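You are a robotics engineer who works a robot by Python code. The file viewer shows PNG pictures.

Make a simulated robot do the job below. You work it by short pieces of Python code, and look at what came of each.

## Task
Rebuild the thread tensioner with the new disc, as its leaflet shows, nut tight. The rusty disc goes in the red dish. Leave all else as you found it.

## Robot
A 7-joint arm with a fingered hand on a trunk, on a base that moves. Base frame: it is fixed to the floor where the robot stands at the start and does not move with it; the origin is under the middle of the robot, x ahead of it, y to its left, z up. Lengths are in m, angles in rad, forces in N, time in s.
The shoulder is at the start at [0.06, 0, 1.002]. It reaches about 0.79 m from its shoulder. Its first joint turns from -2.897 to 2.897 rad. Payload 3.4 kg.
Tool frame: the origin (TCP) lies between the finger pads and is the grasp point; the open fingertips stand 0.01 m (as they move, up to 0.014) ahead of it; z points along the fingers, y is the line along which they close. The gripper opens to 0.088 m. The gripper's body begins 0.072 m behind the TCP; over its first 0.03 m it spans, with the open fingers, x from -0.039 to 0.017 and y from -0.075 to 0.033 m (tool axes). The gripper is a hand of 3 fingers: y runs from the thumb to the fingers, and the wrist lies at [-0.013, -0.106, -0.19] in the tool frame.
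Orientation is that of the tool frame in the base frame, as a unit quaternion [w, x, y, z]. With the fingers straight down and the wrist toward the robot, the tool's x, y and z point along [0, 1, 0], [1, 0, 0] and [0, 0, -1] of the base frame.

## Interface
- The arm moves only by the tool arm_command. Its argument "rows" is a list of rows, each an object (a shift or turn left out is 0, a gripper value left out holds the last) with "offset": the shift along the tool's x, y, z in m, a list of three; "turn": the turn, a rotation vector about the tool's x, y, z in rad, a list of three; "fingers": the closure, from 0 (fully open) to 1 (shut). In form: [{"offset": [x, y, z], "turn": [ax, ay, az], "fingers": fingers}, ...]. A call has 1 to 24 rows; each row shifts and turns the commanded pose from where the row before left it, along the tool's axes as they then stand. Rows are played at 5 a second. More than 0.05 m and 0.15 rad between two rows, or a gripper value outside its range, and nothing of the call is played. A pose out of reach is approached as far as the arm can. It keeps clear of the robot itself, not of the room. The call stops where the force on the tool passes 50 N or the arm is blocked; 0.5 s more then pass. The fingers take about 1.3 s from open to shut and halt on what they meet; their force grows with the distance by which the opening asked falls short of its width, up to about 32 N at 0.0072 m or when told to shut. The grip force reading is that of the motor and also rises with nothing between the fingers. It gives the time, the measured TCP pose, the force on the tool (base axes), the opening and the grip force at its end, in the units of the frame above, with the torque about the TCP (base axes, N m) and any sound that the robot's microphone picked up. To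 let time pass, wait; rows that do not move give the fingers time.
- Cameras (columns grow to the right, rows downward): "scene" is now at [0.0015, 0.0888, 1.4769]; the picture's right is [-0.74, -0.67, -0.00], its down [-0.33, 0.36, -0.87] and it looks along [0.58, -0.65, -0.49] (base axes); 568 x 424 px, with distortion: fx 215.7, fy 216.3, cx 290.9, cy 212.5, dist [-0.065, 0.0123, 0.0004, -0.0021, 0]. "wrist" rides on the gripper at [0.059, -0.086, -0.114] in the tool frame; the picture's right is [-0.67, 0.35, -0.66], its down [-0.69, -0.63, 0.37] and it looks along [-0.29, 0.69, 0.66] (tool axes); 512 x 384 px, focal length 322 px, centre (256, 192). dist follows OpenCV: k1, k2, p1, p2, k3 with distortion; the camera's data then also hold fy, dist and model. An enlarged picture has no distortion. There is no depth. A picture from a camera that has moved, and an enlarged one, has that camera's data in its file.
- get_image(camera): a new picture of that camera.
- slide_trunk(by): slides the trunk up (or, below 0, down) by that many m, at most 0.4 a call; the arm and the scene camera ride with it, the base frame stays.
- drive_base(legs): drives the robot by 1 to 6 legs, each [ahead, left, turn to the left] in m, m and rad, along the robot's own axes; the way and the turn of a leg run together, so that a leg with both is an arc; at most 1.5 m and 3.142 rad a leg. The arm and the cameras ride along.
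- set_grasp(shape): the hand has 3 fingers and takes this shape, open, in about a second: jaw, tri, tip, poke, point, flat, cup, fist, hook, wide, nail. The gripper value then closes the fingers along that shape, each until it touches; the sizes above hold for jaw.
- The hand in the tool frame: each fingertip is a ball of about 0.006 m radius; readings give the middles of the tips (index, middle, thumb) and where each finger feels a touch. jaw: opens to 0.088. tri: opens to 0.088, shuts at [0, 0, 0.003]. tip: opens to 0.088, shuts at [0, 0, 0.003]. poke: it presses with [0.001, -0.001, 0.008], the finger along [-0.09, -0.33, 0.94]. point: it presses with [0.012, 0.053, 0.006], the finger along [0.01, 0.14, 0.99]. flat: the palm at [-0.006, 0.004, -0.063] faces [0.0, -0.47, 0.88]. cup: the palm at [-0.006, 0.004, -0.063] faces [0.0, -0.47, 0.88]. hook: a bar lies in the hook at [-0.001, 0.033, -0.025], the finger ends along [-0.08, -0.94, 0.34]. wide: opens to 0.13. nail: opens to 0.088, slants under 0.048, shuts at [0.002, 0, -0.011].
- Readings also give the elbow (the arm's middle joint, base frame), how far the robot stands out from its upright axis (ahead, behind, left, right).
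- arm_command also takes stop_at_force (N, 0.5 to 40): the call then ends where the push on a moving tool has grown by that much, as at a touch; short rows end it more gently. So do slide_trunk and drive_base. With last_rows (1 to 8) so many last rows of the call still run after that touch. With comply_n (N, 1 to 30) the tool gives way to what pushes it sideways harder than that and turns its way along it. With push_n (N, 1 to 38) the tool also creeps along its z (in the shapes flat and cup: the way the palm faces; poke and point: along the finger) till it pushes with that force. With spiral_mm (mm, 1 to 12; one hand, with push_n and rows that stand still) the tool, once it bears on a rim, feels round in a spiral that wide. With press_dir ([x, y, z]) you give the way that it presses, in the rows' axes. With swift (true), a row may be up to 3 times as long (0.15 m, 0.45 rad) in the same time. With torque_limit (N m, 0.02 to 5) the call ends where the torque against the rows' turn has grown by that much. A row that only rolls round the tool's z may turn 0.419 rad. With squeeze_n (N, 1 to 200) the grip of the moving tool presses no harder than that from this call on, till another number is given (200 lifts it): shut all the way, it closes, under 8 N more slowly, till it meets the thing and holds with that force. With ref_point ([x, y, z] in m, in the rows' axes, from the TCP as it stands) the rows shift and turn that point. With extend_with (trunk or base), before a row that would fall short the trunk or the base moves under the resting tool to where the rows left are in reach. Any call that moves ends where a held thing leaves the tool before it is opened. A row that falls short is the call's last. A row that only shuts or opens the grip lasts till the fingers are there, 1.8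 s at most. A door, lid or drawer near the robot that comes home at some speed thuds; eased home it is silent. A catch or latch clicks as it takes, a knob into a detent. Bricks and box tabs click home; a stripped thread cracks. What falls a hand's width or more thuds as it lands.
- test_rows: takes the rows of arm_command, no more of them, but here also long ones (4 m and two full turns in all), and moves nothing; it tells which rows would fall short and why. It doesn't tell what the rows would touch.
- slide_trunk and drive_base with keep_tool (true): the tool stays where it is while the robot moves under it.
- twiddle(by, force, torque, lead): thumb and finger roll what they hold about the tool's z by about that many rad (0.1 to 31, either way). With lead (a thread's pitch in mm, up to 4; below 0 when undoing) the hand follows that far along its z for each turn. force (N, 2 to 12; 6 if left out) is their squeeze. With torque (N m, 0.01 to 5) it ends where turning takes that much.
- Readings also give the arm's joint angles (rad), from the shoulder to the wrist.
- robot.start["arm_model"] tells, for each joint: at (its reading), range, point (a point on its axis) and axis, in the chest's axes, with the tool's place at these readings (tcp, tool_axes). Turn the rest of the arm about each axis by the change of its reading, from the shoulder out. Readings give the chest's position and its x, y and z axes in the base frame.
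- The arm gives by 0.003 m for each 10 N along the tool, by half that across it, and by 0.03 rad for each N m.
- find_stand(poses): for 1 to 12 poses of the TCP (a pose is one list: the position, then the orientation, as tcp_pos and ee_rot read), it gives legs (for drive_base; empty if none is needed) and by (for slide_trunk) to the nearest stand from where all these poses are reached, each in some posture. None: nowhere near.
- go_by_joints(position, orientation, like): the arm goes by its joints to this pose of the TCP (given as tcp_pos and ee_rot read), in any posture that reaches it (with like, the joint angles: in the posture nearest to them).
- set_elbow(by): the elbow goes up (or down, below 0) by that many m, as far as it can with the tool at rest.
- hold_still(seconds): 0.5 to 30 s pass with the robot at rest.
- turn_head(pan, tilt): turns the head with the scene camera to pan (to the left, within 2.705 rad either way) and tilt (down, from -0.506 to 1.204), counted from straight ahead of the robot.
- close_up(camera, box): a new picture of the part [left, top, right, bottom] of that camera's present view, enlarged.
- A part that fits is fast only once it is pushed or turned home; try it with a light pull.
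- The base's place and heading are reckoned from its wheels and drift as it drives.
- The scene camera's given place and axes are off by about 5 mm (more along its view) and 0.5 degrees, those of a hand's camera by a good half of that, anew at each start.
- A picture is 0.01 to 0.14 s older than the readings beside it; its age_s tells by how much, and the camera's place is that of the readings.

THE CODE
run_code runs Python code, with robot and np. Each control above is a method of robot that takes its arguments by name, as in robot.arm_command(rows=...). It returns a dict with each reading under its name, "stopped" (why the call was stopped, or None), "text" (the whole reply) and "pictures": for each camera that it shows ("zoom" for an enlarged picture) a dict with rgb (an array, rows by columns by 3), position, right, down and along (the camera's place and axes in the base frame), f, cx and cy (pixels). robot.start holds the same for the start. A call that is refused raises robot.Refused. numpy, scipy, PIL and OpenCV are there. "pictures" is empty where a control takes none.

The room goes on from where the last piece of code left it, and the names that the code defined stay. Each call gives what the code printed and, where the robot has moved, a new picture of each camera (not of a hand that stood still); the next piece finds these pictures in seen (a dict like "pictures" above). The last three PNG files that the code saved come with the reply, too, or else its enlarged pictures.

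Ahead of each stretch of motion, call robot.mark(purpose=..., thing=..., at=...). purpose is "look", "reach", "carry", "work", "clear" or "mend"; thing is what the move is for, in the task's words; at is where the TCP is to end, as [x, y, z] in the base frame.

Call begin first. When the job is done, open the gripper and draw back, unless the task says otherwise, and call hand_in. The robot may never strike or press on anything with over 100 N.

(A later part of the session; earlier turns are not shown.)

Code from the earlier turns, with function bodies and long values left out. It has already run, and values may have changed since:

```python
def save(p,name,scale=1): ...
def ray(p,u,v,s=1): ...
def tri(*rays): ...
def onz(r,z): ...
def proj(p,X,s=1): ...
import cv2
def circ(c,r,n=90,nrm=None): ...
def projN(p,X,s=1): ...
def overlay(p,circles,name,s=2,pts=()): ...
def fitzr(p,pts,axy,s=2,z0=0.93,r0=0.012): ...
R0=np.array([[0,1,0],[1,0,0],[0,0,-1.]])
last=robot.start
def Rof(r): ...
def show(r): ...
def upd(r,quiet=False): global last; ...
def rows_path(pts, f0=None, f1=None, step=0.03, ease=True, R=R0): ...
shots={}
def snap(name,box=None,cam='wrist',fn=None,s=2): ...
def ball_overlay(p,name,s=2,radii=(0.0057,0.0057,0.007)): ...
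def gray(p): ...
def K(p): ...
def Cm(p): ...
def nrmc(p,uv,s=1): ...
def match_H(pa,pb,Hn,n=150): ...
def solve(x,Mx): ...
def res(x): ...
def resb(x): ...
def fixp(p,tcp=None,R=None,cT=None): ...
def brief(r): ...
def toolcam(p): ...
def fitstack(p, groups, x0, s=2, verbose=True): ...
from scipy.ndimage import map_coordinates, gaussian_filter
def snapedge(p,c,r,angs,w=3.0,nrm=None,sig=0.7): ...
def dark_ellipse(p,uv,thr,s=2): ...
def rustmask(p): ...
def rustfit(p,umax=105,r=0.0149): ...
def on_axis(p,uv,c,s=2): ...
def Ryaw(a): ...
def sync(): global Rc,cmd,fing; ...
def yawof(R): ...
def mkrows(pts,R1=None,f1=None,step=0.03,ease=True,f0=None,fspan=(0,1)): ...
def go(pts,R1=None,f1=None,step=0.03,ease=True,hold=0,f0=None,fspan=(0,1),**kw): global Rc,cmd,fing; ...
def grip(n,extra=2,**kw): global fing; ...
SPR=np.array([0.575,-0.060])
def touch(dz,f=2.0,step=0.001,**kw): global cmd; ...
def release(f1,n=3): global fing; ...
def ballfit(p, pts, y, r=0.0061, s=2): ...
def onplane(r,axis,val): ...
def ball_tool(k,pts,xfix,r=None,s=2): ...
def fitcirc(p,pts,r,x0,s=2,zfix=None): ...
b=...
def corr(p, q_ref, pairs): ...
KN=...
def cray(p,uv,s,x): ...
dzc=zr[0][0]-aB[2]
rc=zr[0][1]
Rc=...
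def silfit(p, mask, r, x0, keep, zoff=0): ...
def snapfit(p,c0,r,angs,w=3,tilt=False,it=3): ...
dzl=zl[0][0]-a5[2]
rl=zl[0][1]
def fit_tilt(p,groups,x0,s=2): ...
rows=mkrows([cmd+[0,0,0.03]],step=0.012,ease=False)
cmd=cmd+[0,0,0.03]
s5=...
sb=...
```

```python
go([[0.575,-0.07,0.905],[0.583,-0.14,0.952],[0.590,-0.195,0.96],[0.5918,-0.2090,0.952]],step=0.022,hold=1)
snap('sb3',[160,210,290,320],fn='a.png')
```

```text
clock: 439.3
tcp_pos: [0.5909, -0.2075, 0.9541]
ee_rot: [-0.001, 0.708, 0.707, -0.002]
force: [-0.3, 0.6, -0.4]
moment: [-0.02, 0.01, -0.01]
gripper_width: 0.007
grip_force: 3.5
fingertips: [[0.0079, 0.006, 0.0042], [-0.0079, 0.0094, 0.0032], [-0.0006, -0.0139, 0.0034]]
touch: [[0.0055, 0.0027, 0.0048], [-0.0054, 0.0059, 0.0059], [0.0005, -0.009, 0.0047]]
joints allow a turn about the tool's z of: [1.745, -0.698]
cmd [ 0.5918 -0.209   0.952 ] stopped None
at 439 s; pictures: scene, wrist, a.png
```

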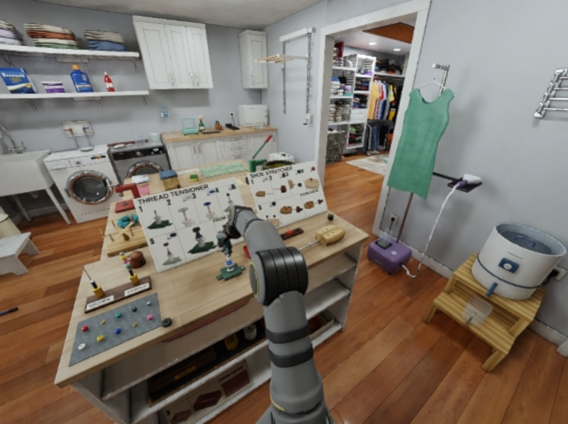

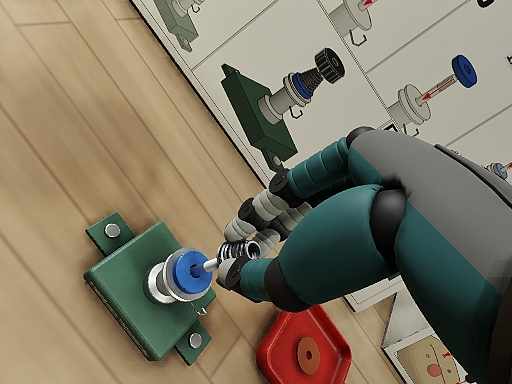

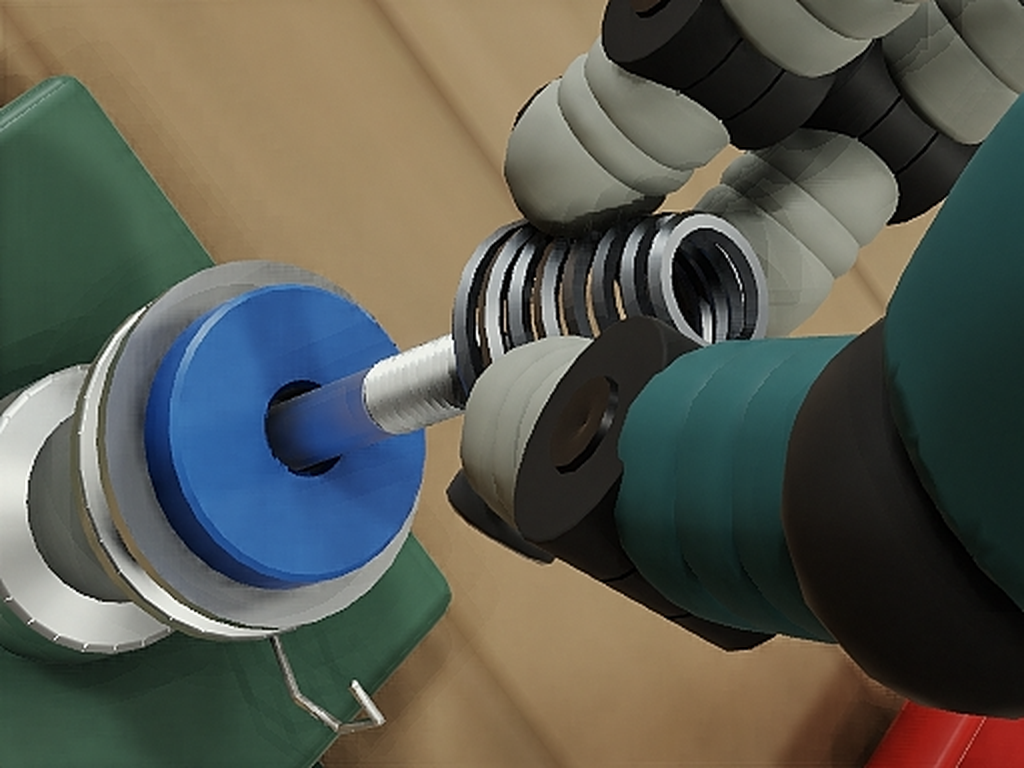

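```python
p=toolcam(shots['sb3'])
col=[(80,366),(30,385),(0,420),(5,595),(55,640),(115,652),(165,637)]
thr=[(375,365),(364,390),(370,415),(390,434)]
a=fitstack(p,[(-0.0138,0.003,thr),(dzc,rc,col),(-0.0276,0.012,[(290,284),(225,303),(183,355),(168,420),(185,500),(235,560),(300,581),(375,560),(420,490),(385,335),(340,296)])],[0,0,-.017]); print(a,a+cmd)
# spring in hand: reference is the grip on the post (sp1), where the post was concentric within its play
for k,uv,base in[('sp1',(596,367),None),('sp2',(590,370),None),('sb3',(713,287),None)]:
    print(k,onz(ray(toolcam(shots[k]),*uv,2),0.0066))
p1=toolcam(shots['sp1']); print('post in sp1',fitstack(p1,[(0,0,[(694,336)]),(-0.0318,0.0148,[(340,241),(255,270),(200,350),(183,440),(202,535),(250,615)])],[0,0,.015]))
overlay(p,[(a,0.002,(0,255,0)),(np.r_[a[:2],0.0066],0.003,(0,255,0)),(np.r_[a[:2],-0.011],0.0098,(0,255,0))],'a.png')
```

```text
fit [-0.0017 -0.001  -0.0176] rms mm 0.142
[-0.0017 -0.001  -0.0176] [ 0.5901 -0.21    0.9344]
sp1 [-0.0002 -0.0012  0.0066]
sp2 [-0.0007 -0.001   0.0066]
sb3 [-0.0024 -0.0009  0.0066]
fit [ 0.0005 -0.002   0.0142] rms mm 0.098
post in sp1 [ 0.0005 -0.002   0.0142]
at 439 s; pictures: a.png
```

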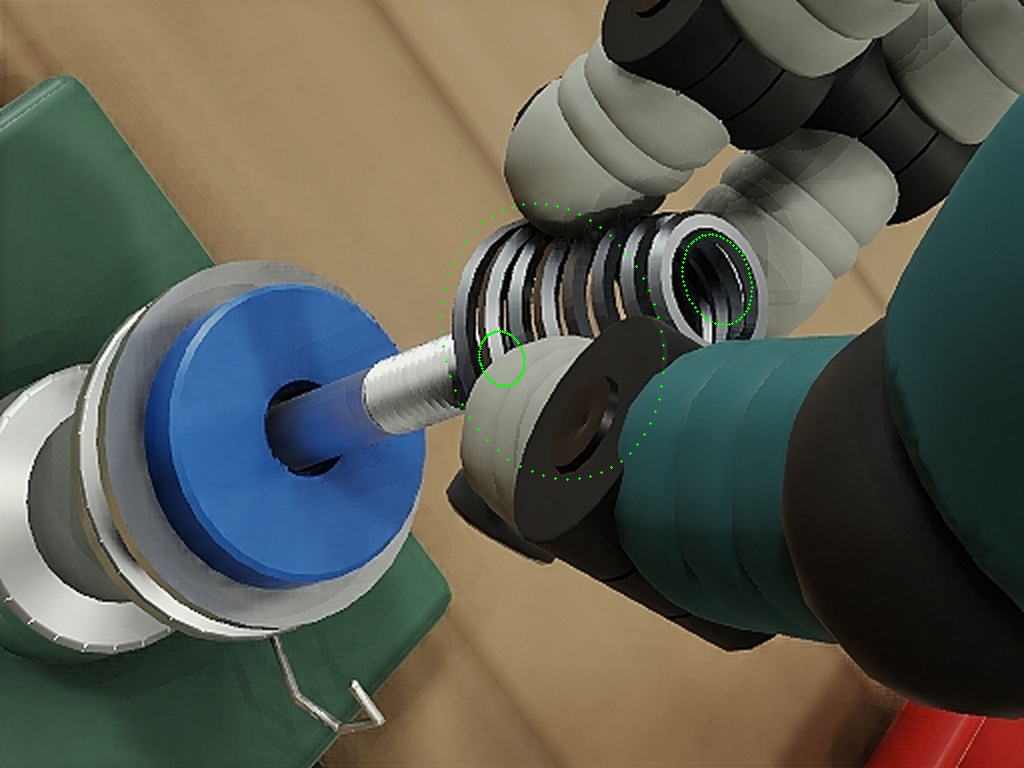

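```python
r=go([cmd+[0.0002,0.0004,-0.003],cmd+[0.0002,0.0004,-0.028]],step=0.0016,ease=False,stop_at_force=1.9)
snap('sb4',[190,200,300,300],fn='b.png')
if not r['stopped']: r=touch(0.008,1.8)
snap('sb5',[190,200,300,300],fn='a.png')
```

```text
clock: 443.4
tcp_pos: [0.5919, -0.2076, 0.926]
ee_rot: [0.0, 0.708, 0.707, -0.001]
force: [0.5, 0.3, 0.4]
moment: [-0.02, 0.01, -0.01]
gripper_width: 0.0076
grip_force: 3.0
fingertips: [[0.0079, 0.006, 0.0042], [-0.0079, 0.0094, 0.0032], [-0.0001, -0.0136, 0.0019]]
touch: [[0.0046, 0.0032, 0.0053], [-0.0046, 0.006, 0.0047], [0.0011, -0.0082, 0.0049]]
joints allow a turn about the tool's z of: [1.745, -0.873]
cmd [ 0.592  -0.2086  0.924 ] stopped None
clock: 445.3
tcp_pos: [0.591, -0.208, 0.9211]
ee_rot: [0.0, 0.708, 0.706, -0.001]
force: [0.2, -0.9, 1.1]
moment: [-0.01, -0.02, -0.02]
gripper_width: 0.0077
grip_force: 3.2
fingertips: [[0.0079, 0.006, 0.0042], [-0.0079, 0.0094, 0.0032], [-0.0001, -0.0136, 0.0019]]
touch: [[0.0054, 0.0037, 0.0049], [-0.0054, 0.0076, 0.0049], [0.0004, -0.0078, 0.0043]]
joints allow a turn about the tool's z of: [1.745, -0.873]
stopped in row 7: the force on the tool changed by as much as was asked; the commanded pose now lies on the row's line, as far along as the tool got
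cmd [ 0.592  -0.2086  0.9211] stopped stopped in row 7: the force on the tool changed by as much as was asked; the commanded pose now lies on the row's line, as far along as the tool got
at 445 s; pictures: scene, wrist, b.png, a.png
```

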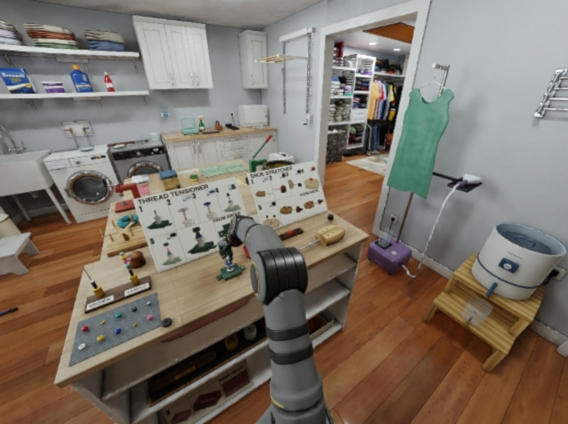

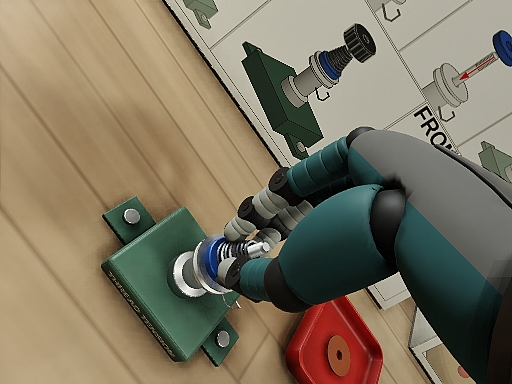

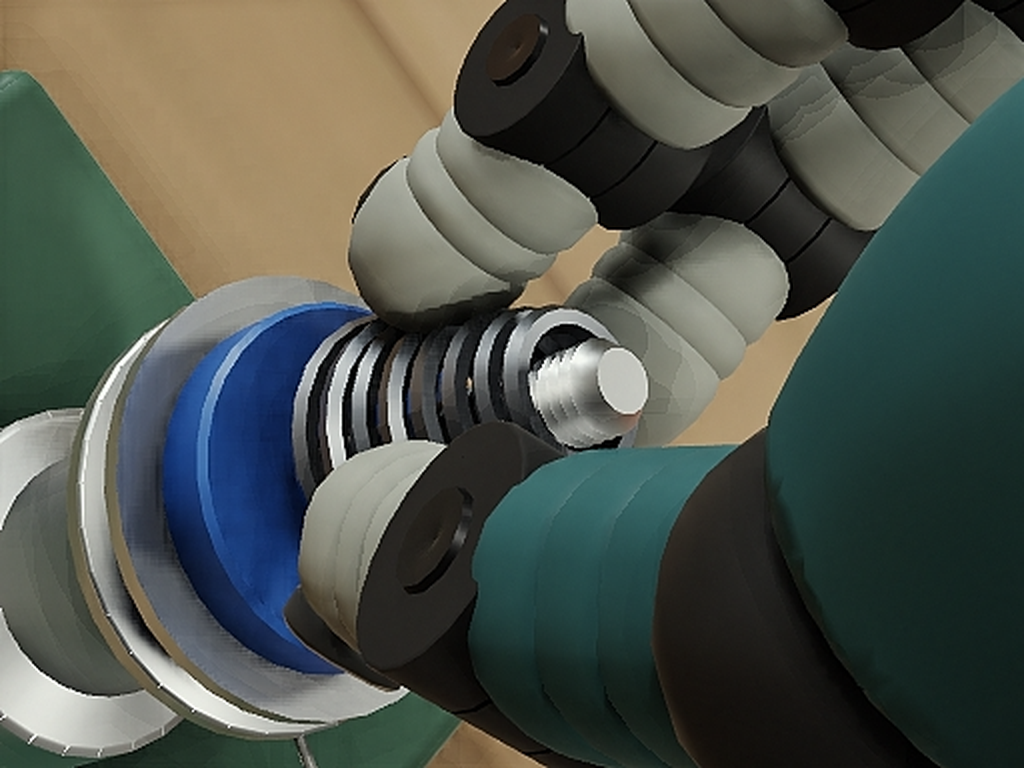

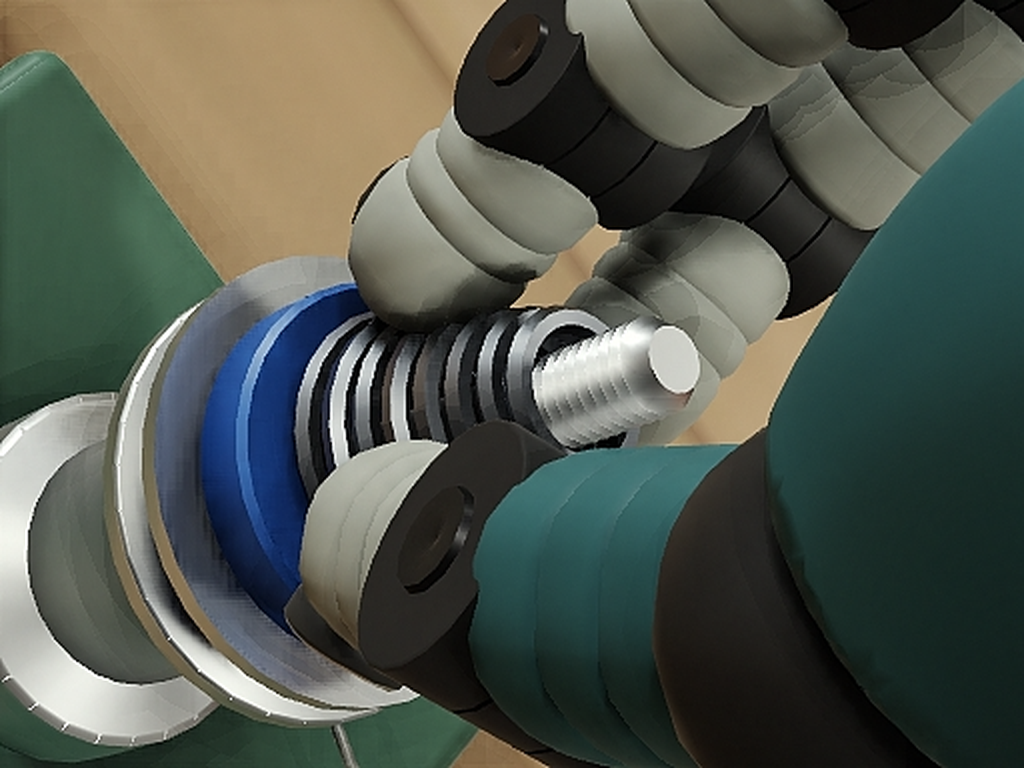

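```python
robot.mark(purpose='clear',thing='spring',at=[0.592,-0.2086,0.95])
r=upd(robot.arm_command(rows=[{'fingers':0.66}]),True); fing=0.66
snap('sb6',[190,200,300,300],fn='b.png')
cmd[2]=0.9195
rows=mkrows([cmd+[0,0,0.028]],step=0.014,ease=False); cmd=cmd+[0,0,0.028]
r=upd(robot.arm_command(rows=rows),True)
NUT=np.array([0.551,0.053]); RU=Ryaw(np.radians(-20))
robot.mark(purpose='reach',thing='nut',at=[NUT[0],NUT[1],0.8615])
go([[0.588,-0.18,0.957],[0.565,-0.03,0.935],[0.553,0.042,0.905],[NUT[0],NUT[1],0.880]],R1=RU,f1=0.47,step=0.03,hold=1)
snap('nu0',[170,200,290,310],fn='a.png')
```

```text
clock: 451.1
tcp_pos: [0.5514, 0.0549, 0.8823]
ee_rot: [-0.002, 0.819, 0.574, -0.001]
force: [0.6, 0.0, 0.1]
moment: [0.02, 0.01, 0.0]
gripper_width: 0.0464
grip_force: 0.0
fingertips: [[0.0081, 0.0296, 0.0039], [-0.0067, 0.0292, 0.0027], [0.0001, -0.03, 0.0034]]
joints allow a turn about the tool's z of: [1.92, -2.618]
cmd [0.551 0.053 0.88 ] stopped None
at 451 s; pictures: scene, wrist, b.png, a.png
```

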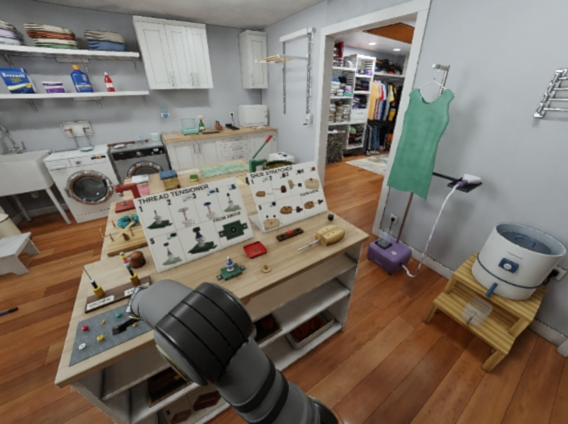

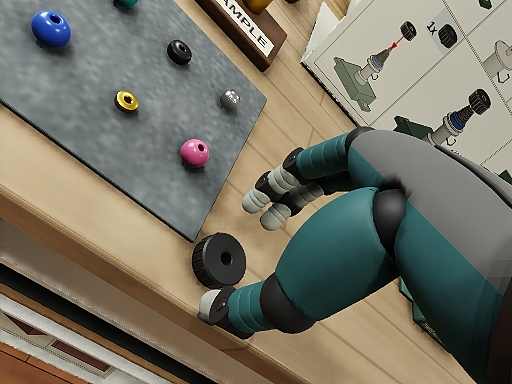

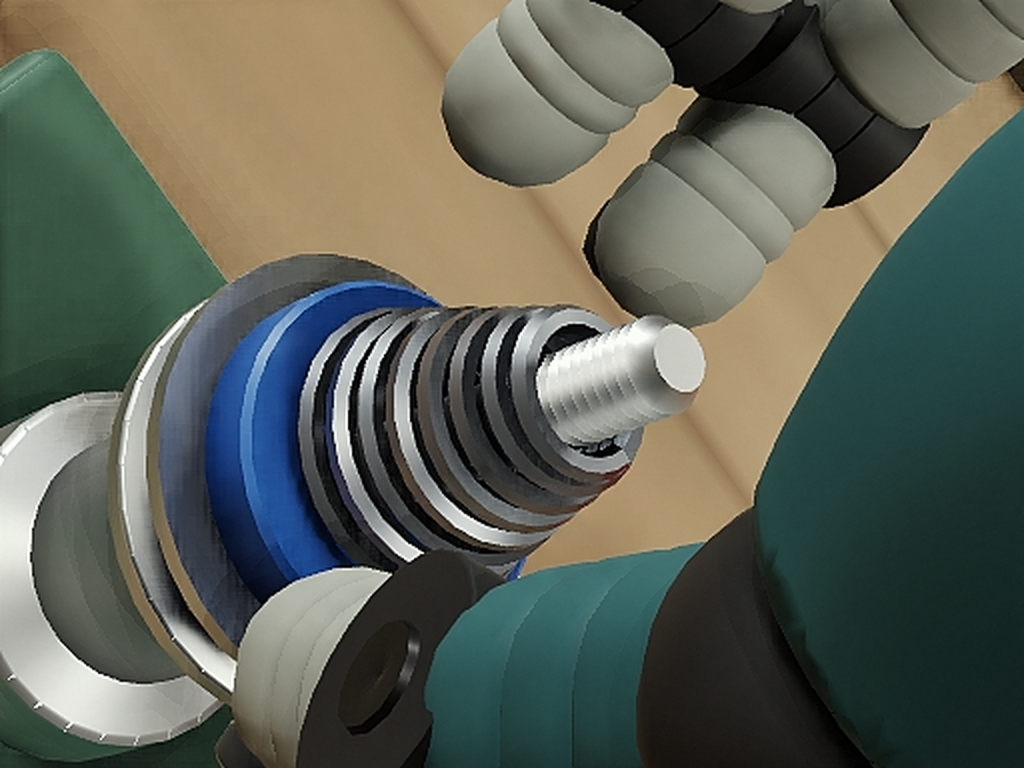

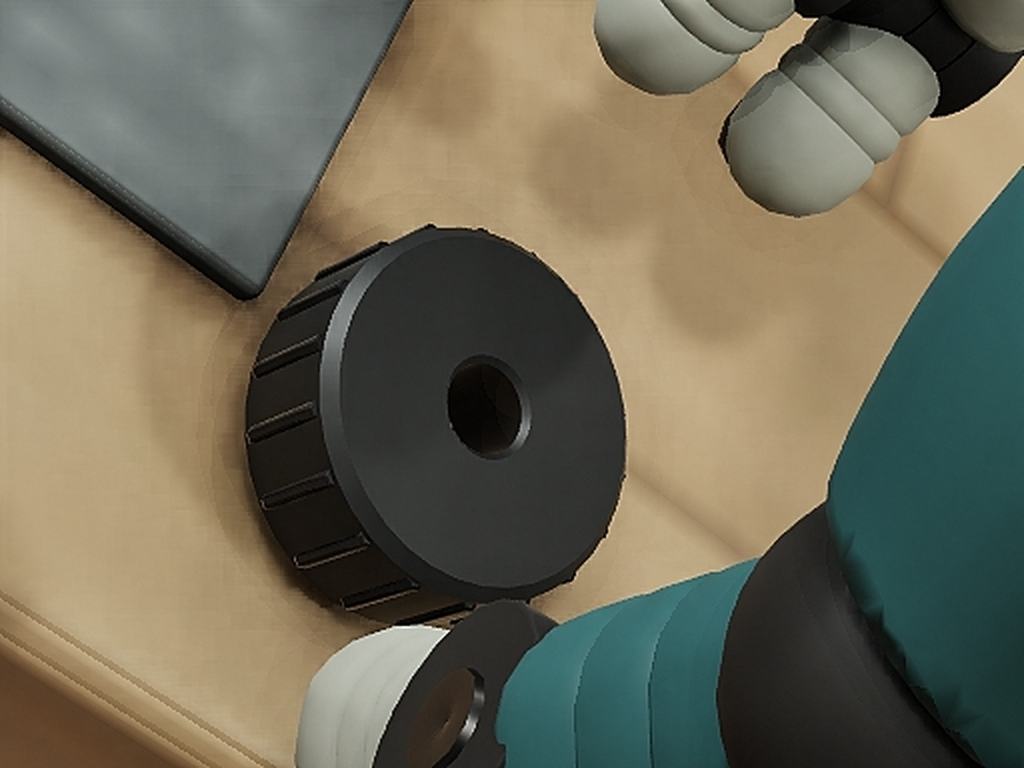

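```python
pg=toolcam(shots['g0']); pn=toolcam(shots['nu0'])
gin=[(505,168),(440,190),(398,250),(382,330),(398,430),(450,520),(510,575),(560,588),(630,572)]
gout=[(358,330),(372,240),(412,185),(385,450),(450,555),(540,607),(706,420),(680,300),(600,200),(690,510)]
nin=[(455,235),(395,260),(355,320),(341,395),(360,480),(415,555),(490,586),(560,575)]
nout=[(319,400),(335,310),(380,252),(345,495),(410,580),(480,603),(626,440),(605,330),(540,255),(605,525)]
nlow=[(262,340),(246,420),(262,505),(300,570),(345,607)]
glow=[(285,285),(261,360),(272,450),(300,530),(345,590)]
print('g0',fitzr(pg,gin,b,z0=0.003),fitzr(pg,gout,b,z0=0.003),fitzr(pg,glow,b,z0=-0.003)) if False else None
bg=np.array([0.0,-0.0006,0.003])
zi=fitzr(pg,gin,bg,z0=0.003)[0]; zo=fitzr(pg,gout,bg,z0=0.003)[0]; zw=fitzr(pg,glow,bg,z0=-0.007)[0]; print(zi,zo,zw)
NG=lambda i,o,l:[(0,0.013,i),(-0.001,0.014,o),(-0.010,0.014,l)]
print('g0',fit_tilt(pg,NG(gin,gout,glow),[0,0,0.003]))
N0=fit_tilt(pn,NG(nin,nout,nlow),[0,0,-0.018]); print('nut',N0, N0[0][:3]+last['tcp_pos'])
print('hole ray',onz(ray(pn,489,407,2),N0[0][2]),'mat corner',onz(ray(pn,250,290,2),-0.029))
```

```text
[0.0031 0.013 ] [0.002  0.0139] [-0.0079  0.014 ]
g0 (array([-0.0014,  0.0004,  0.0049,  0.0258, -0.0229]), np.float64(2.07))
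nut (array([-0.0008, -0.0004, -0.0153, -0.014 , -0.0429]), np.float64(1.92)) [0.5506 0.0545 0.867 ]
hole ray [-0.0008 -0.0004 -0.0153] mat corner [ 0.007   0.0136 -0.029 ]
at 451 s; pictures: none, as the robot has not moved
```

```python
go([cmd+[0.0005,-0.0013,-0.008],cmd+[0.0005,-0.0014,-0.0195]],f1=0.52,step=0.006,hold=1)
snap('nu1',[190,200,300,300],fn='a.png')
```

```text
clock: 452.5
tcp_pos: [0.5517, 0.0523, 0.8627]
ee_rot: [-0.001, 0.819, 0.574, 0.0]
force: [0.5, -1.0, 1.1]
moment: [-0.02, 0.0, 0.03]
gripper_width: 0.0416
grip_force: 0.0
fingertips: [[0.0081, 0.0257, 0.0032], [-0.0074, 0.0269, 0.0028], [-0.0001, -0.0274, 0.0031]]
joints allow a turn about the tool's z of: [1.92, -2.618]
cmd [0.5515 0.0516 0.8605] stopped None
at 453 s; pictures: scene, wrist, a.png
```

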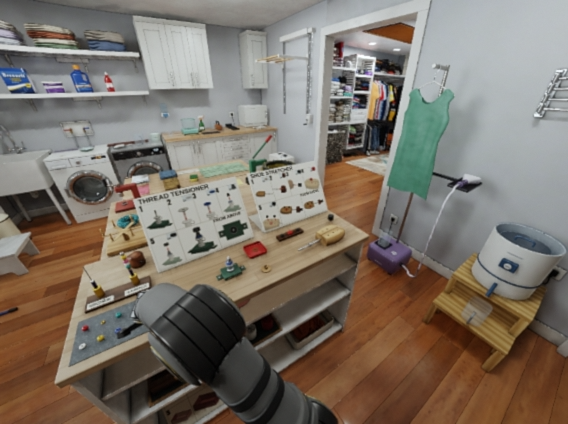

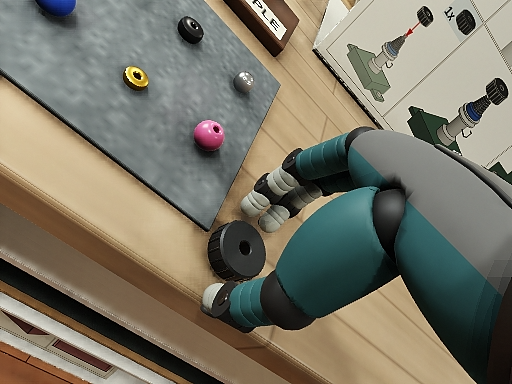

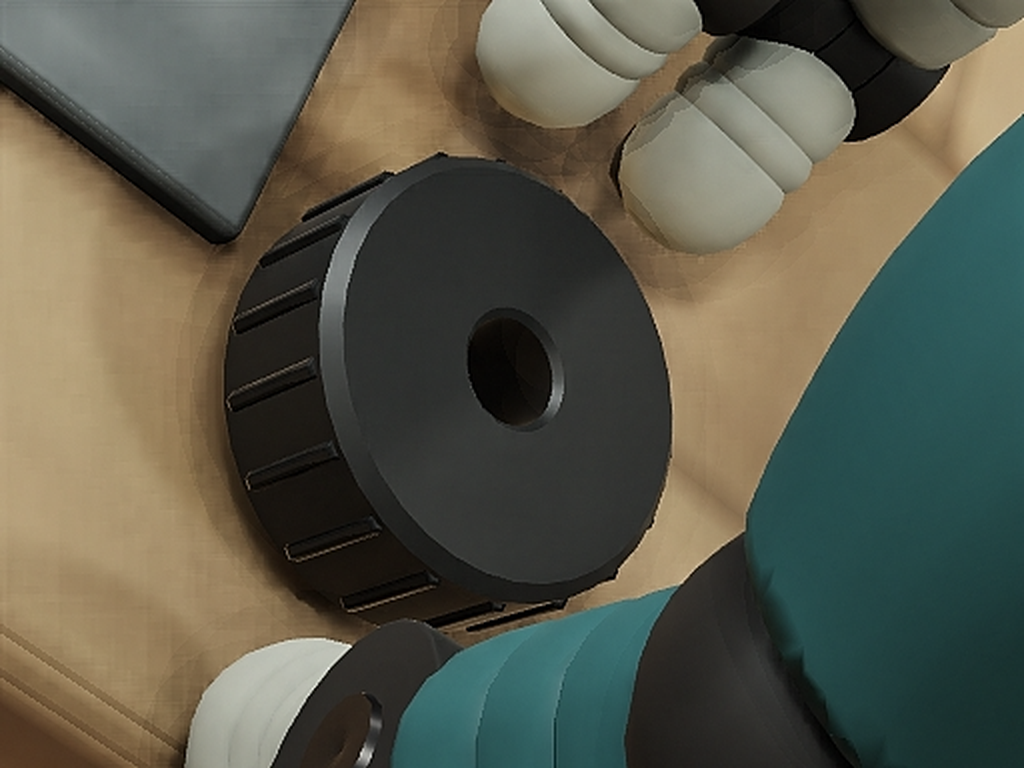

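```python
go([cmd+Rc@[0.0007,0,0.0012]])
grip(4,extra=4); snap('nu2',[190,200,300,300],fn='b.png')
robot.mark(purpose='carry',thing='nut',at=[0.591,-0.2097,0.944])
go([cmd+[0.003,-0.001,0.010]],step=0.004,hold=2); snap('nu3',[190,200,300,300],fn='a.png')
```

```text
clock: 453.1
tcp_pos: [0.5516, 0.0527, 0.8613]
ee_rot: [-0.002, 0.819, 0.574, -0.001]
force: [-0.8, 0.0, 0.5]
moment: [-0.01, 0.03, 0.0]
gripper_width: 0.0418
grip_force: 0.1
fingertips: [[0.0064, 0.0271, 0.0026], [-0.0074, 0.0269, 0.0028], [0.0005, -0.0271, 0.0032]]
joints allow a turn about the tool's z of: [1.92, -2.618]
cmd [0.5517 0.0523 0.8593] stopped None
clock: 454.9
tcp_pos: [0.5521, 0.0524, 0.8614]
ee_rot: [-0.002, 0.819, 0.574, -0.001]
force: [-0.3, 0.1, 1.4]
mean force: [0.19, -0.11, 0.12]
moment: [0.01, 0.01, -0.02]
gripper_width: 0.0217
grip_force: 4.0
fingertips: [[0.0074, 0.017, 0.0023], [-0.0074, 0.0157, 0.003], [0.0, -0.019, 0.0036]]
touch: [[0.0062, 0.0135, 0.0033], [-0.0063, 0.0121, 0.0031], [0.0005, -0.014, 0.0026]]
joints allow a turn about the tool's z of: [1.92, -2.618]
cmd [0.5517 0.0523 0.8593] stopped None
clock: 456.2
tcp_pos: [0.557, 0.0515, 0.8721]
ee_rot: [-0.002, 0.819, 0.574, -0.001]
force: [-0.3, 0.0, 0.0]
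mean force: [-0.45, -0.14, -0.07]
moment: [-0.03, 0.0, -0.02]
gripper_width: 0.0217
grip_force: 4.0
fingertips: [[0.0074, 0.017, 0.0023], [-0.0074, 0.0157, 0.003], [0.0, -0.019, 0.0036]]
touch: [[0.006, 0.0133, 0.0033], [-0.0067, 0.0117, 0.0027], [0.0005, -0.0135, 0.0027]]
joints allow a turn about the tool's z of: [1.92, -2.443]
cmd [0.5547 0.0513 0.8693] stopped None
at 456 s; pictures: scene, wrist, b.png, a.png
```

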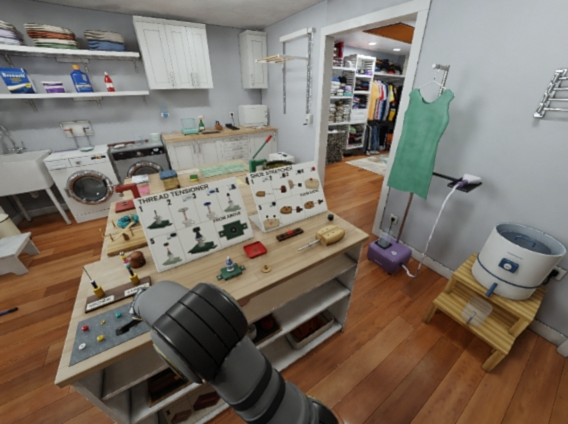

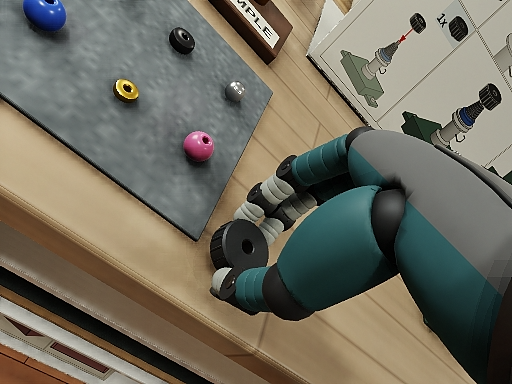

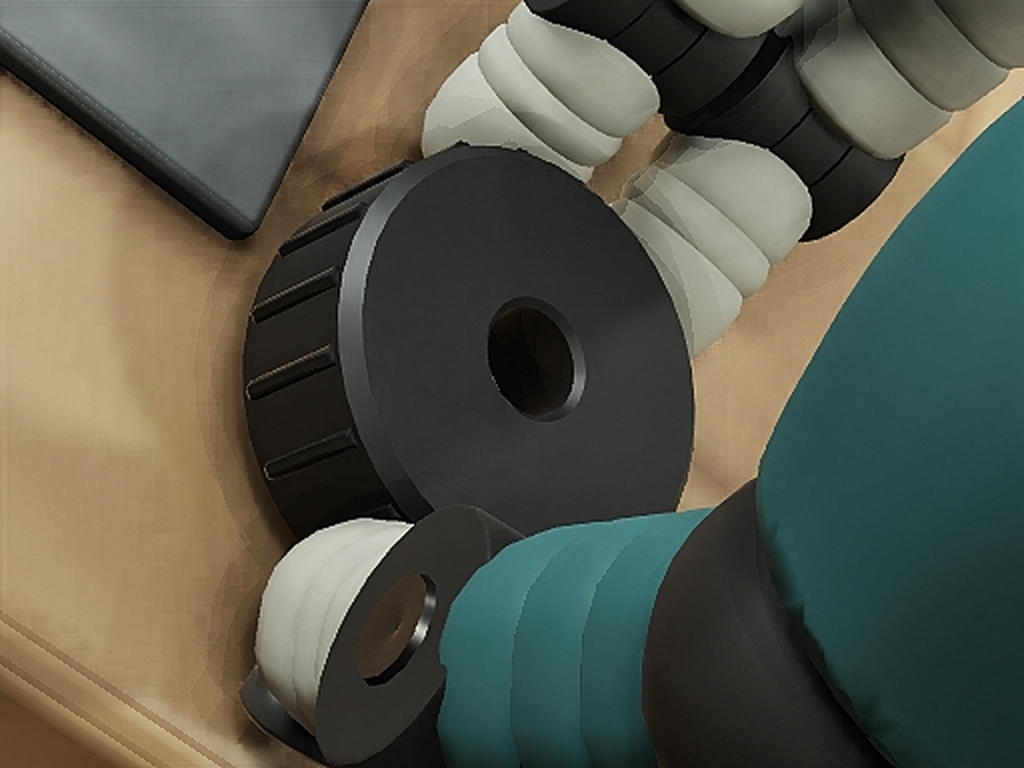

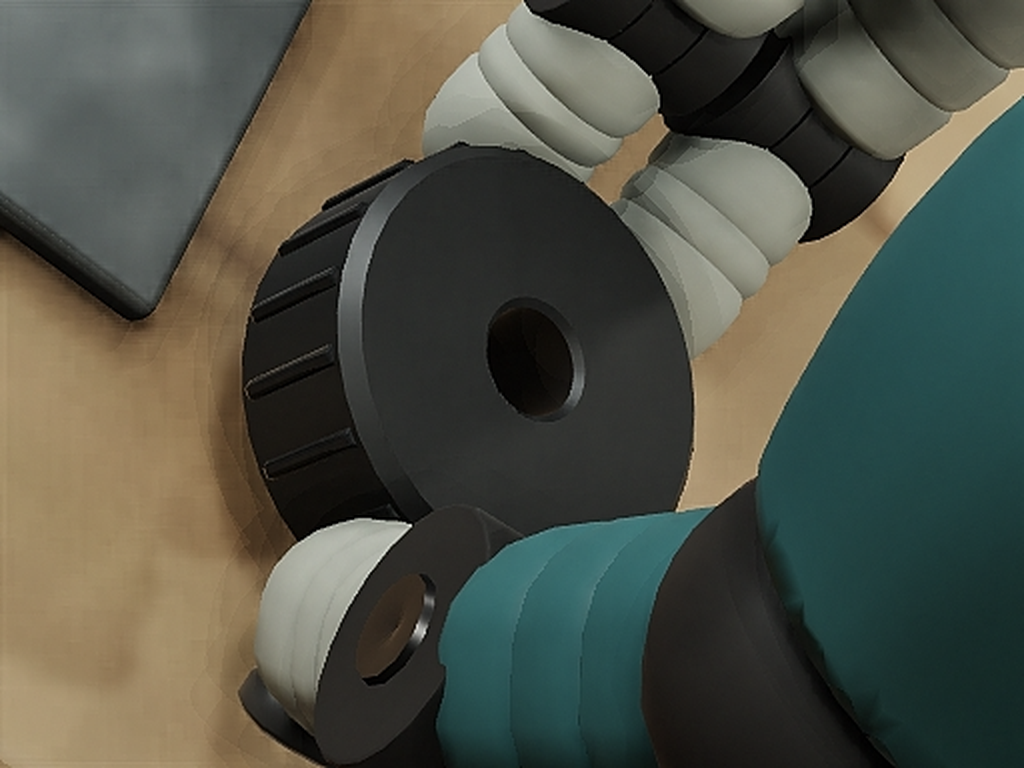

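```python
R20=Ryaw(np.radians(20))
go([[0.568,0.035,0.89],[0.585,-0.08,0.94],[0.59,-0.18,0.962],[0.5905,-0.2105,0.957],[0.5905,-0.2105,0.951]],R1=R20,step=0.02,hold=1)
snap('nu4',[160,205,290,315],fn='a.png')
```

```text
clock: 461.1
tcp_pos: [0.5903, -0.2114, 0.9538]
ee_rot: [0.0, 0.576, 0.818, 0.0]
force: [-0.5, 0.2, 0.5]
moment: [0.0, 0.01, -0.04]
gripper_width: 0.0209
grip_force: 3.6
fingertips: [[0.0074, 0.017, 0.0023], [-0.0074, 0.0157, 0.003], [0.0008, -0.0179, 0.0027]]
touch: [[0.0072, 0.0131, 0.0032], [-0.0064, 0.0125, 0.002], [0.0023, -0.014, 0.0034]]
joints allow a turn about the tool's z of: [2.094, -0.349]
cmd [ 0.5905 -0.2105  0.951 ] stopped None
at 461 s; pictures: scene, wrist, a.png
```

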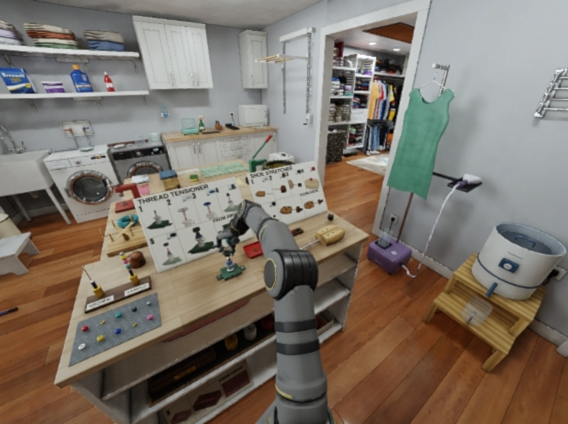

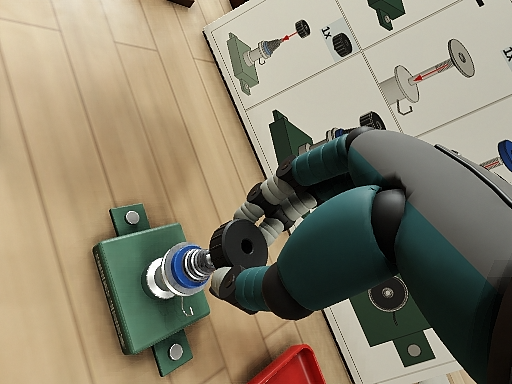

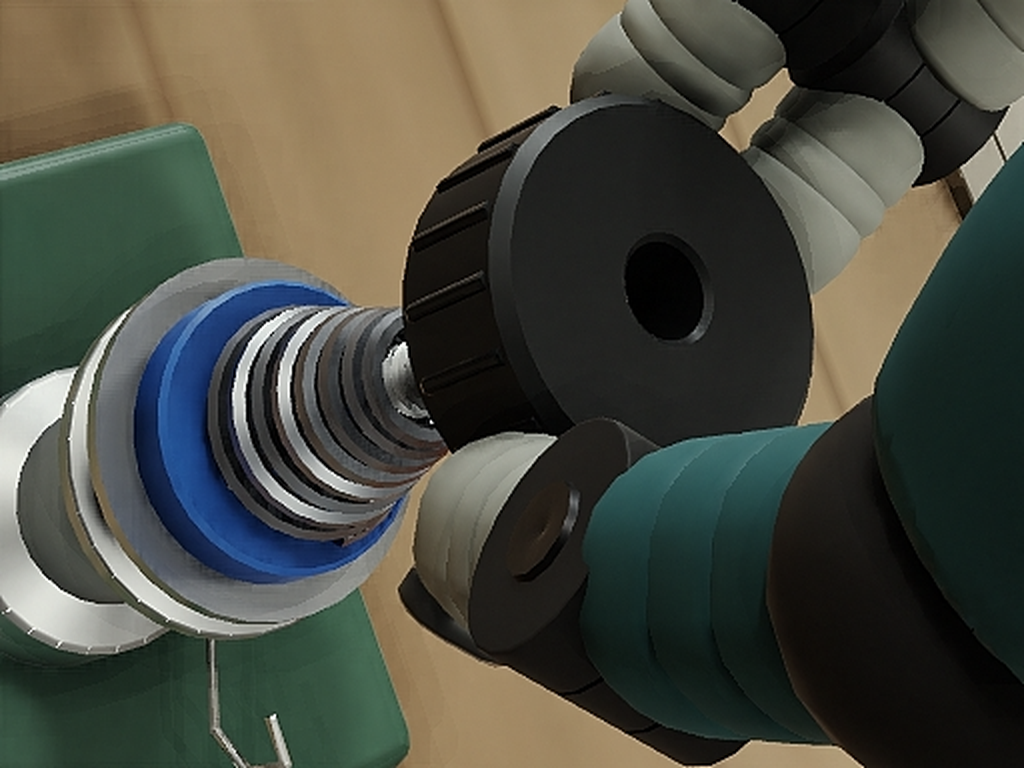

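```python
snap('nu4L',[95,190,180,254],fn='b.png'); snap('nu4R',[135,320,220,384],fn='c.png')
p=toolcam(shots['nu4'])
col=[(72,369),(25,388),(0,415),(5,605),(55,642),(110,651),(160,635)]
low=[(125,315),(85,365),(67,440),(82,520),(130,590),(200,632),(250,637)]
wsh=[(290,280),(225,295),(178,345),(158,420),(178,495),(225,552),(285,576),(350,562)]
a=fitstack(p,[(dzl,rl,low),(dzc,rc,col),(-0.0276,0.012,wsh)],[0,0,-.017]); print(a,a+cmd)
for z in(0.002,0.003,0.004): print(onz(ray(p,669,288,2),z))
nin=[(615,105),(555,130),(520,195),(510,270),(525,350),(565,418)]
nout=[(488,270),(497,190),(535,122),(510,365),(545,425),(813,330),(800,235),(745,155),(800,410)]
nlow=[(420,210),(402,290),(415,375),(445,440)]
print(fit_tilt(p,NG(nin,nout,nlow),[0,0,0.003]))
```

```text
fit [-0.0004  0.0017 -0.0169] rms mm 0.22
[-0.0004  0.0017 -0.0169] [ 0.5901 -0.2088  0.9341]
[0.0004 0.0009 0.002 ]
[-0.0005  0.0011  0.003 ]
[-0.0014  0.0013  0.004 ]
(array([-0.0028,  0.0016,  0.0056,  0.0018, -0.024 ]), np.float64(1.98))
at 461 s; pictures: b.png, c.png
```

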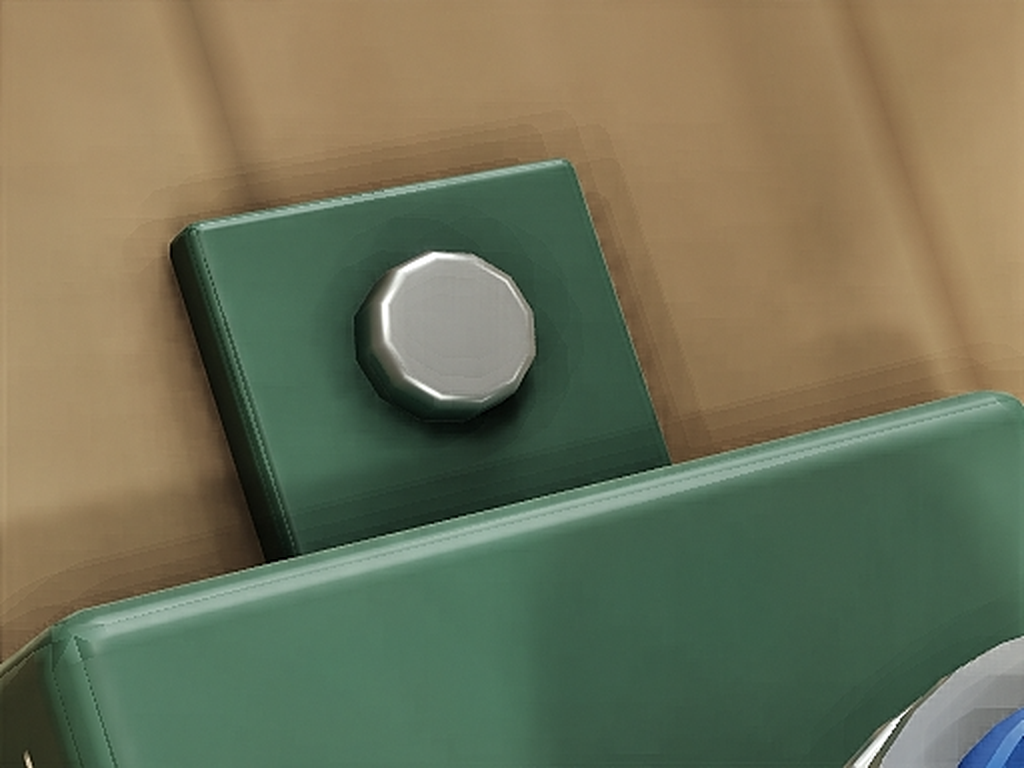

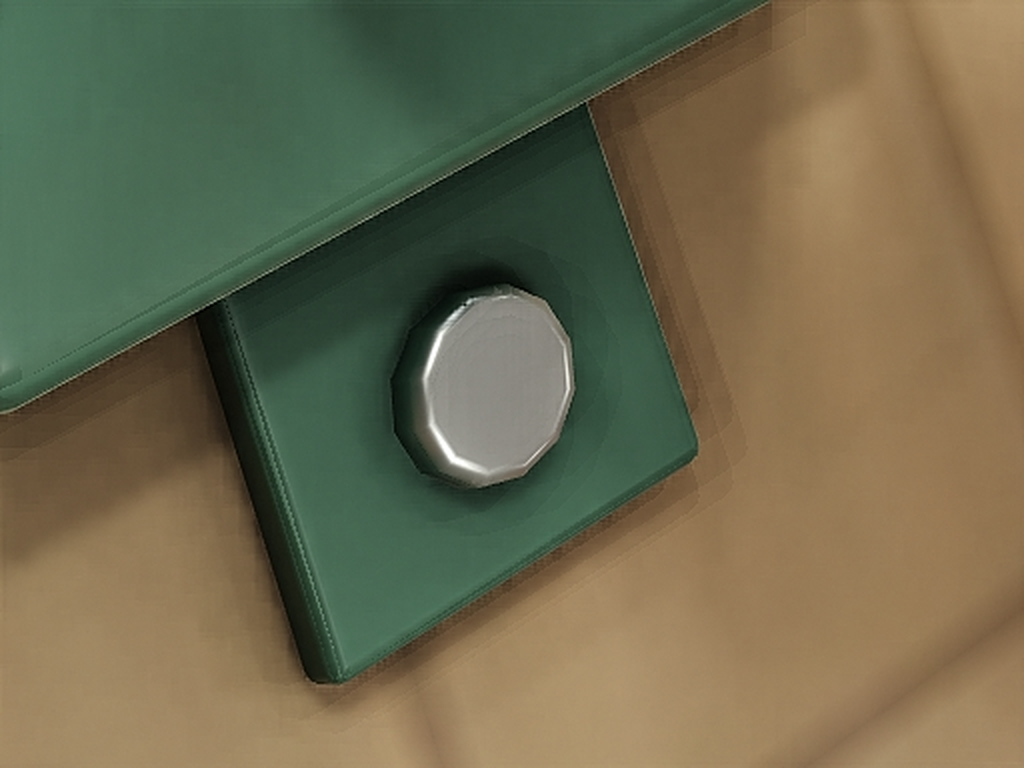

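```python
def by_screws(kL,uvL,kR,uvR):
    rL=ray(toolcam(shots[kL]),*uvL,2); rR=ray(toolcam(shots[kR]),*uvR,2)
    half=(KN['sl']-KN['sr'])/2
    x,e=tri((rL[0]-half,rL[1]),(rR[0]+half,rR[1])); return x+[0,0,0.9354-0.85665],e
print(by_screws('h0_scr',(424,333),'h0_th',(238,670)),'expected',np.array([0.0083,-0.0006,-0.0496]))
print(by_screws('nu4L',(459,325),'nu4R',(499,382)))
```

```text
(array([ 0.0081, -0.0006, -0.0489]), [1.9355780817294637e-06, 1.935578081722851e-06]) expected [ 0.0083 -0.0006 -0.0496]
(array([-0.0003,  0.0015, -0.017 ]), [0.00010175807731618116, 0.00010175807731617729])
at 461 s; pictures: none, as the robot has not moved
```

```python
go([cmd+[0.0004,0.0004,-0.003]])
r=touch(0.011,2.0,step=0.0009)
snap('nu5',[160,205,290,315],fn='a.png'); snap('nu5L',[95,190,180,254]); snap('nu5R',[135,320,220,384])
```

```text
clock: 461.9
tcp_pos: [0.5913, -0.2098, 0.9515]
ee_rot: [0.0, 0.576, 0.818, 0.0]
force: [0.0, 0.1, -1.0]
moment: [0.02, 0.0, -0.02]
gripper_width: 0.0222
grip_force: 4.3
fingertips: [[0.0074, 0.017, 0.0023], [-0.0074, 0.0157, 0.003], [0.0008, -0.0179, 0.0027]]
touch: [[0.0067, 0.0128, 0.0028], [-0.0056, 0.0128, 0.0035], [0.002, -0.0143, 0.0027]]
joints allow a turn about the tool's z of: [2.094, -0.349]
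cmd [ 0.5909 -0.2101  0.948 ] stopped None
clock: 464.9
tcp_pos: [0.5909, -0.2098, 0.9417]
ee_rot: [0.001, 0.576, 0.818, 0.0]
force: [-0.8, 0.4, 1.7]
moment: [0.0, 0.0, 0.02]
gripper_width: 0.0204
grip_force: 4.3
fingertips: [[0.0081, 0.0174, 0.0042], [-0.0084, 0.0161, 0.0032], [0.0, -0.0183, 0.0021]]
touch: [[0.0068, 0.0129, 0.0036], [-0.0063, 0.0123, 0.003], [0.0007, -0.0139, 0.0033]]
joints allow a turn about the tool's z of: [2.094, -0.349]
stopped in row 12: the force on the tool changed by as much as was asked; the commanded pose now lies on the row's line, as far along as the tool got
cmd [ 0.5909 -0.2101  0.9417] stopped stopped in row 12: the force on the tool changed by as much as was asked; the commanded pose now lies on the row's line, as far along as the tool got
at 465 s; pictures: scene, wrist, a.png
```

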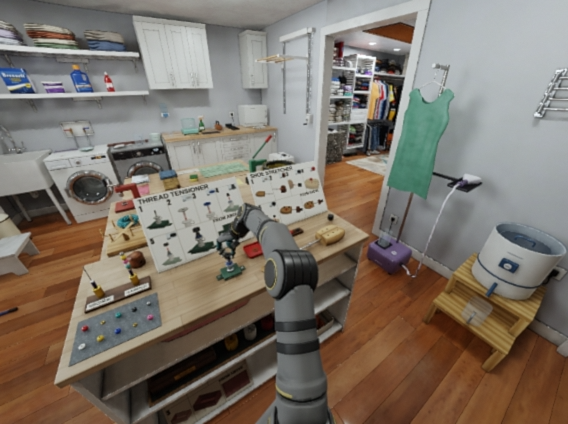

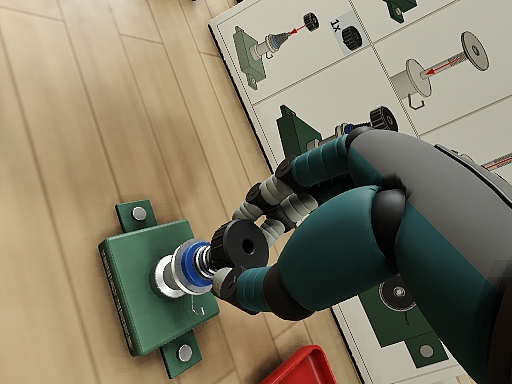

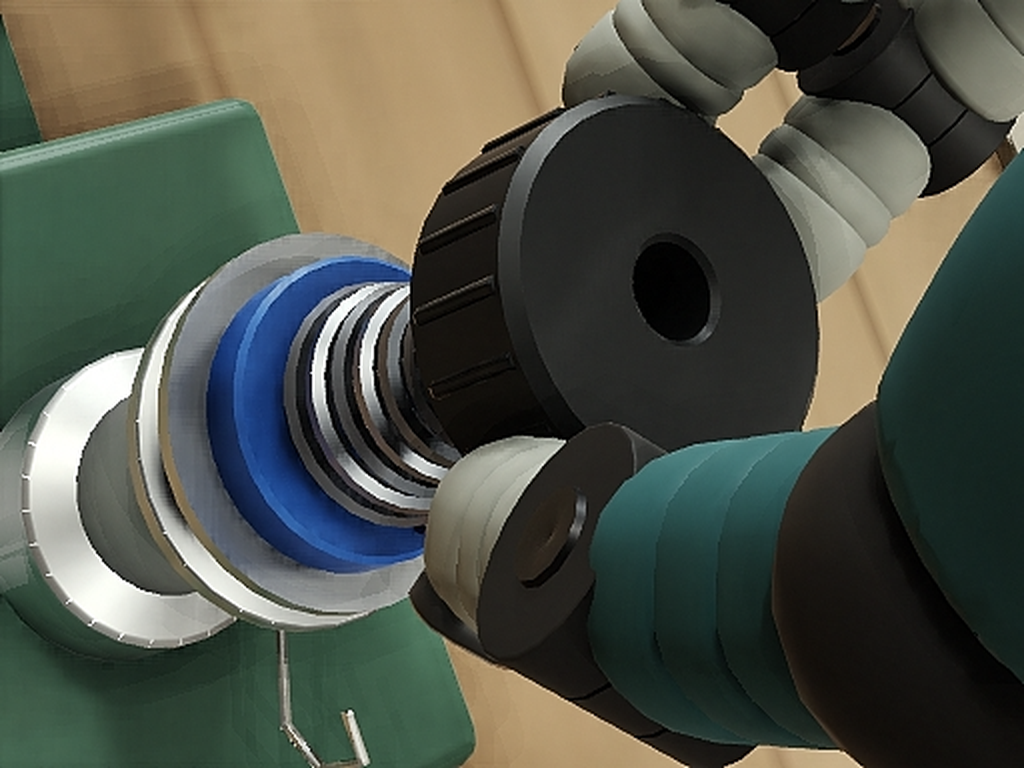

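```python
def screw_px(p):
    im=gaussian_filter(p['rgb'].astype(float),(1,1,0)); g=im.mean(2)
    m=((np.abs(im[...,0]-im[...,1])<14)&(np.abs(im[...,2]-im[...,1])<22)&(g>85)).astype(np.uint8)
    m=cv2.morphologyEx(m,cv2.MORPH_CLOSE,np.ones((5,5))); m=cv2.morphologyEx(m,cv2.MORPH_OPEN,np.ones((15,15)))
    cs=[c for c in cv2.findContours(m,cv2.RETR_EXTERNAL,cv2.CHAIN_APPROX_NONE)[0] if 2500<cv2.contourArea(c)<9000]
    c=min(cs,key=lambda c:np.linalg.norm(c[:,0].mean(0)-[256,192])); e=cv2.fitEllipse(cv2.convexHull(c)); return (e[0][0]*2+.5,e[0][1]*2+.5)
print(screw_px(shots['nu4L']),screw_px(shots['nu4R']),screw_px(shots['h0_scr']))
a,e=by_screws('nu5L',screw_px(shots['nu5L']),'nu5R',screw_px(shots['nu5R'])); print(a,e)
a4,e=by_screws('nu4L',screw_px(shots['nu4L']),'nu4R',screw_px(shots['nu4R'])); print(a4,e)
top=on_axis(toolcam(shots['nu5']),(677,289),a); print(top,'nut top over post top',top[2]-a[2])
```

```text
(454.5970153808594, 326.5980224609375) (496.2310485839844, 385.9205627441406) (421.0781555175781, 332.665771484375)
[-0.001   0.0006 -0.0056] [4.771580585704616e-05, 4.771580585700559e-05]
[-0.0007  0.0015 -0.0169] [7.246779671851927e-05, 7.246779671850781e-05]
[-0.0009  0.0009  0.004 ] nut top over post top 0.009602336394071848
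at 465 s; pictures: none, as the robot has not moved
```

```python
robot.mark(purpose='work',thing='nut',at=[0.5909,-0.2101,0.938])
REF=[0.0009,-0.0006,0.0]
def prof(total,n):
    t=np.arange(n+1)/n; s=0.5*t+0.5*(3*t**2-2*t**3); return np.diff(s)*total
rows=[{'turn':[0,0,float(d)]} for d in prof(1.8,14)]
print(robot.test_rows(rows=rows)['text'])
r=upd(robot.arm_command(rows=rows,ref_point=REF,push_n=2.5,torque_limit=0.12),True); brief(r)
print(np.degrees(yawof(Rof(r))))
snap('nu6',[160,205,290,315],fn='a.png')
```

```text
every row is in reach
fingertips at the last pose, as now bent (base frame): [[0.602, -0.226, 0.938], [0.586, -0.227, 0.939], [0.589, -0.192, 0.939]]
clock: 468.4
tcp_pos: [0.5899, -0.2092, 0.9407]
ee_rot: [-0.001, 0.998, 0.06, 0.002]
force: [-1.1, 0.9, 2.8]
moment: [-0.04, 0.02, 0.02]
gripper_width: 0.0202
grip_force: 4.0
fingertips: [[0.0075, 0.0159, 0.0041], [-0.0084, 0.0161, 0.0032], [0.0005, -0.0192, 0.0025]]
touch: [[0.006, 0.0119, 0.004], [-0.0059, 0.0112, 0.0024], [0.001, -0.0152, 0.0029]]
joints allow a turn about the tool's z of: [0.349, -2.269]
cmd [ 0.5909 -0.2101  0.9417] stopped None
-83.11880323428709
at 468 s; pictures: scene, wrist, a.png
```

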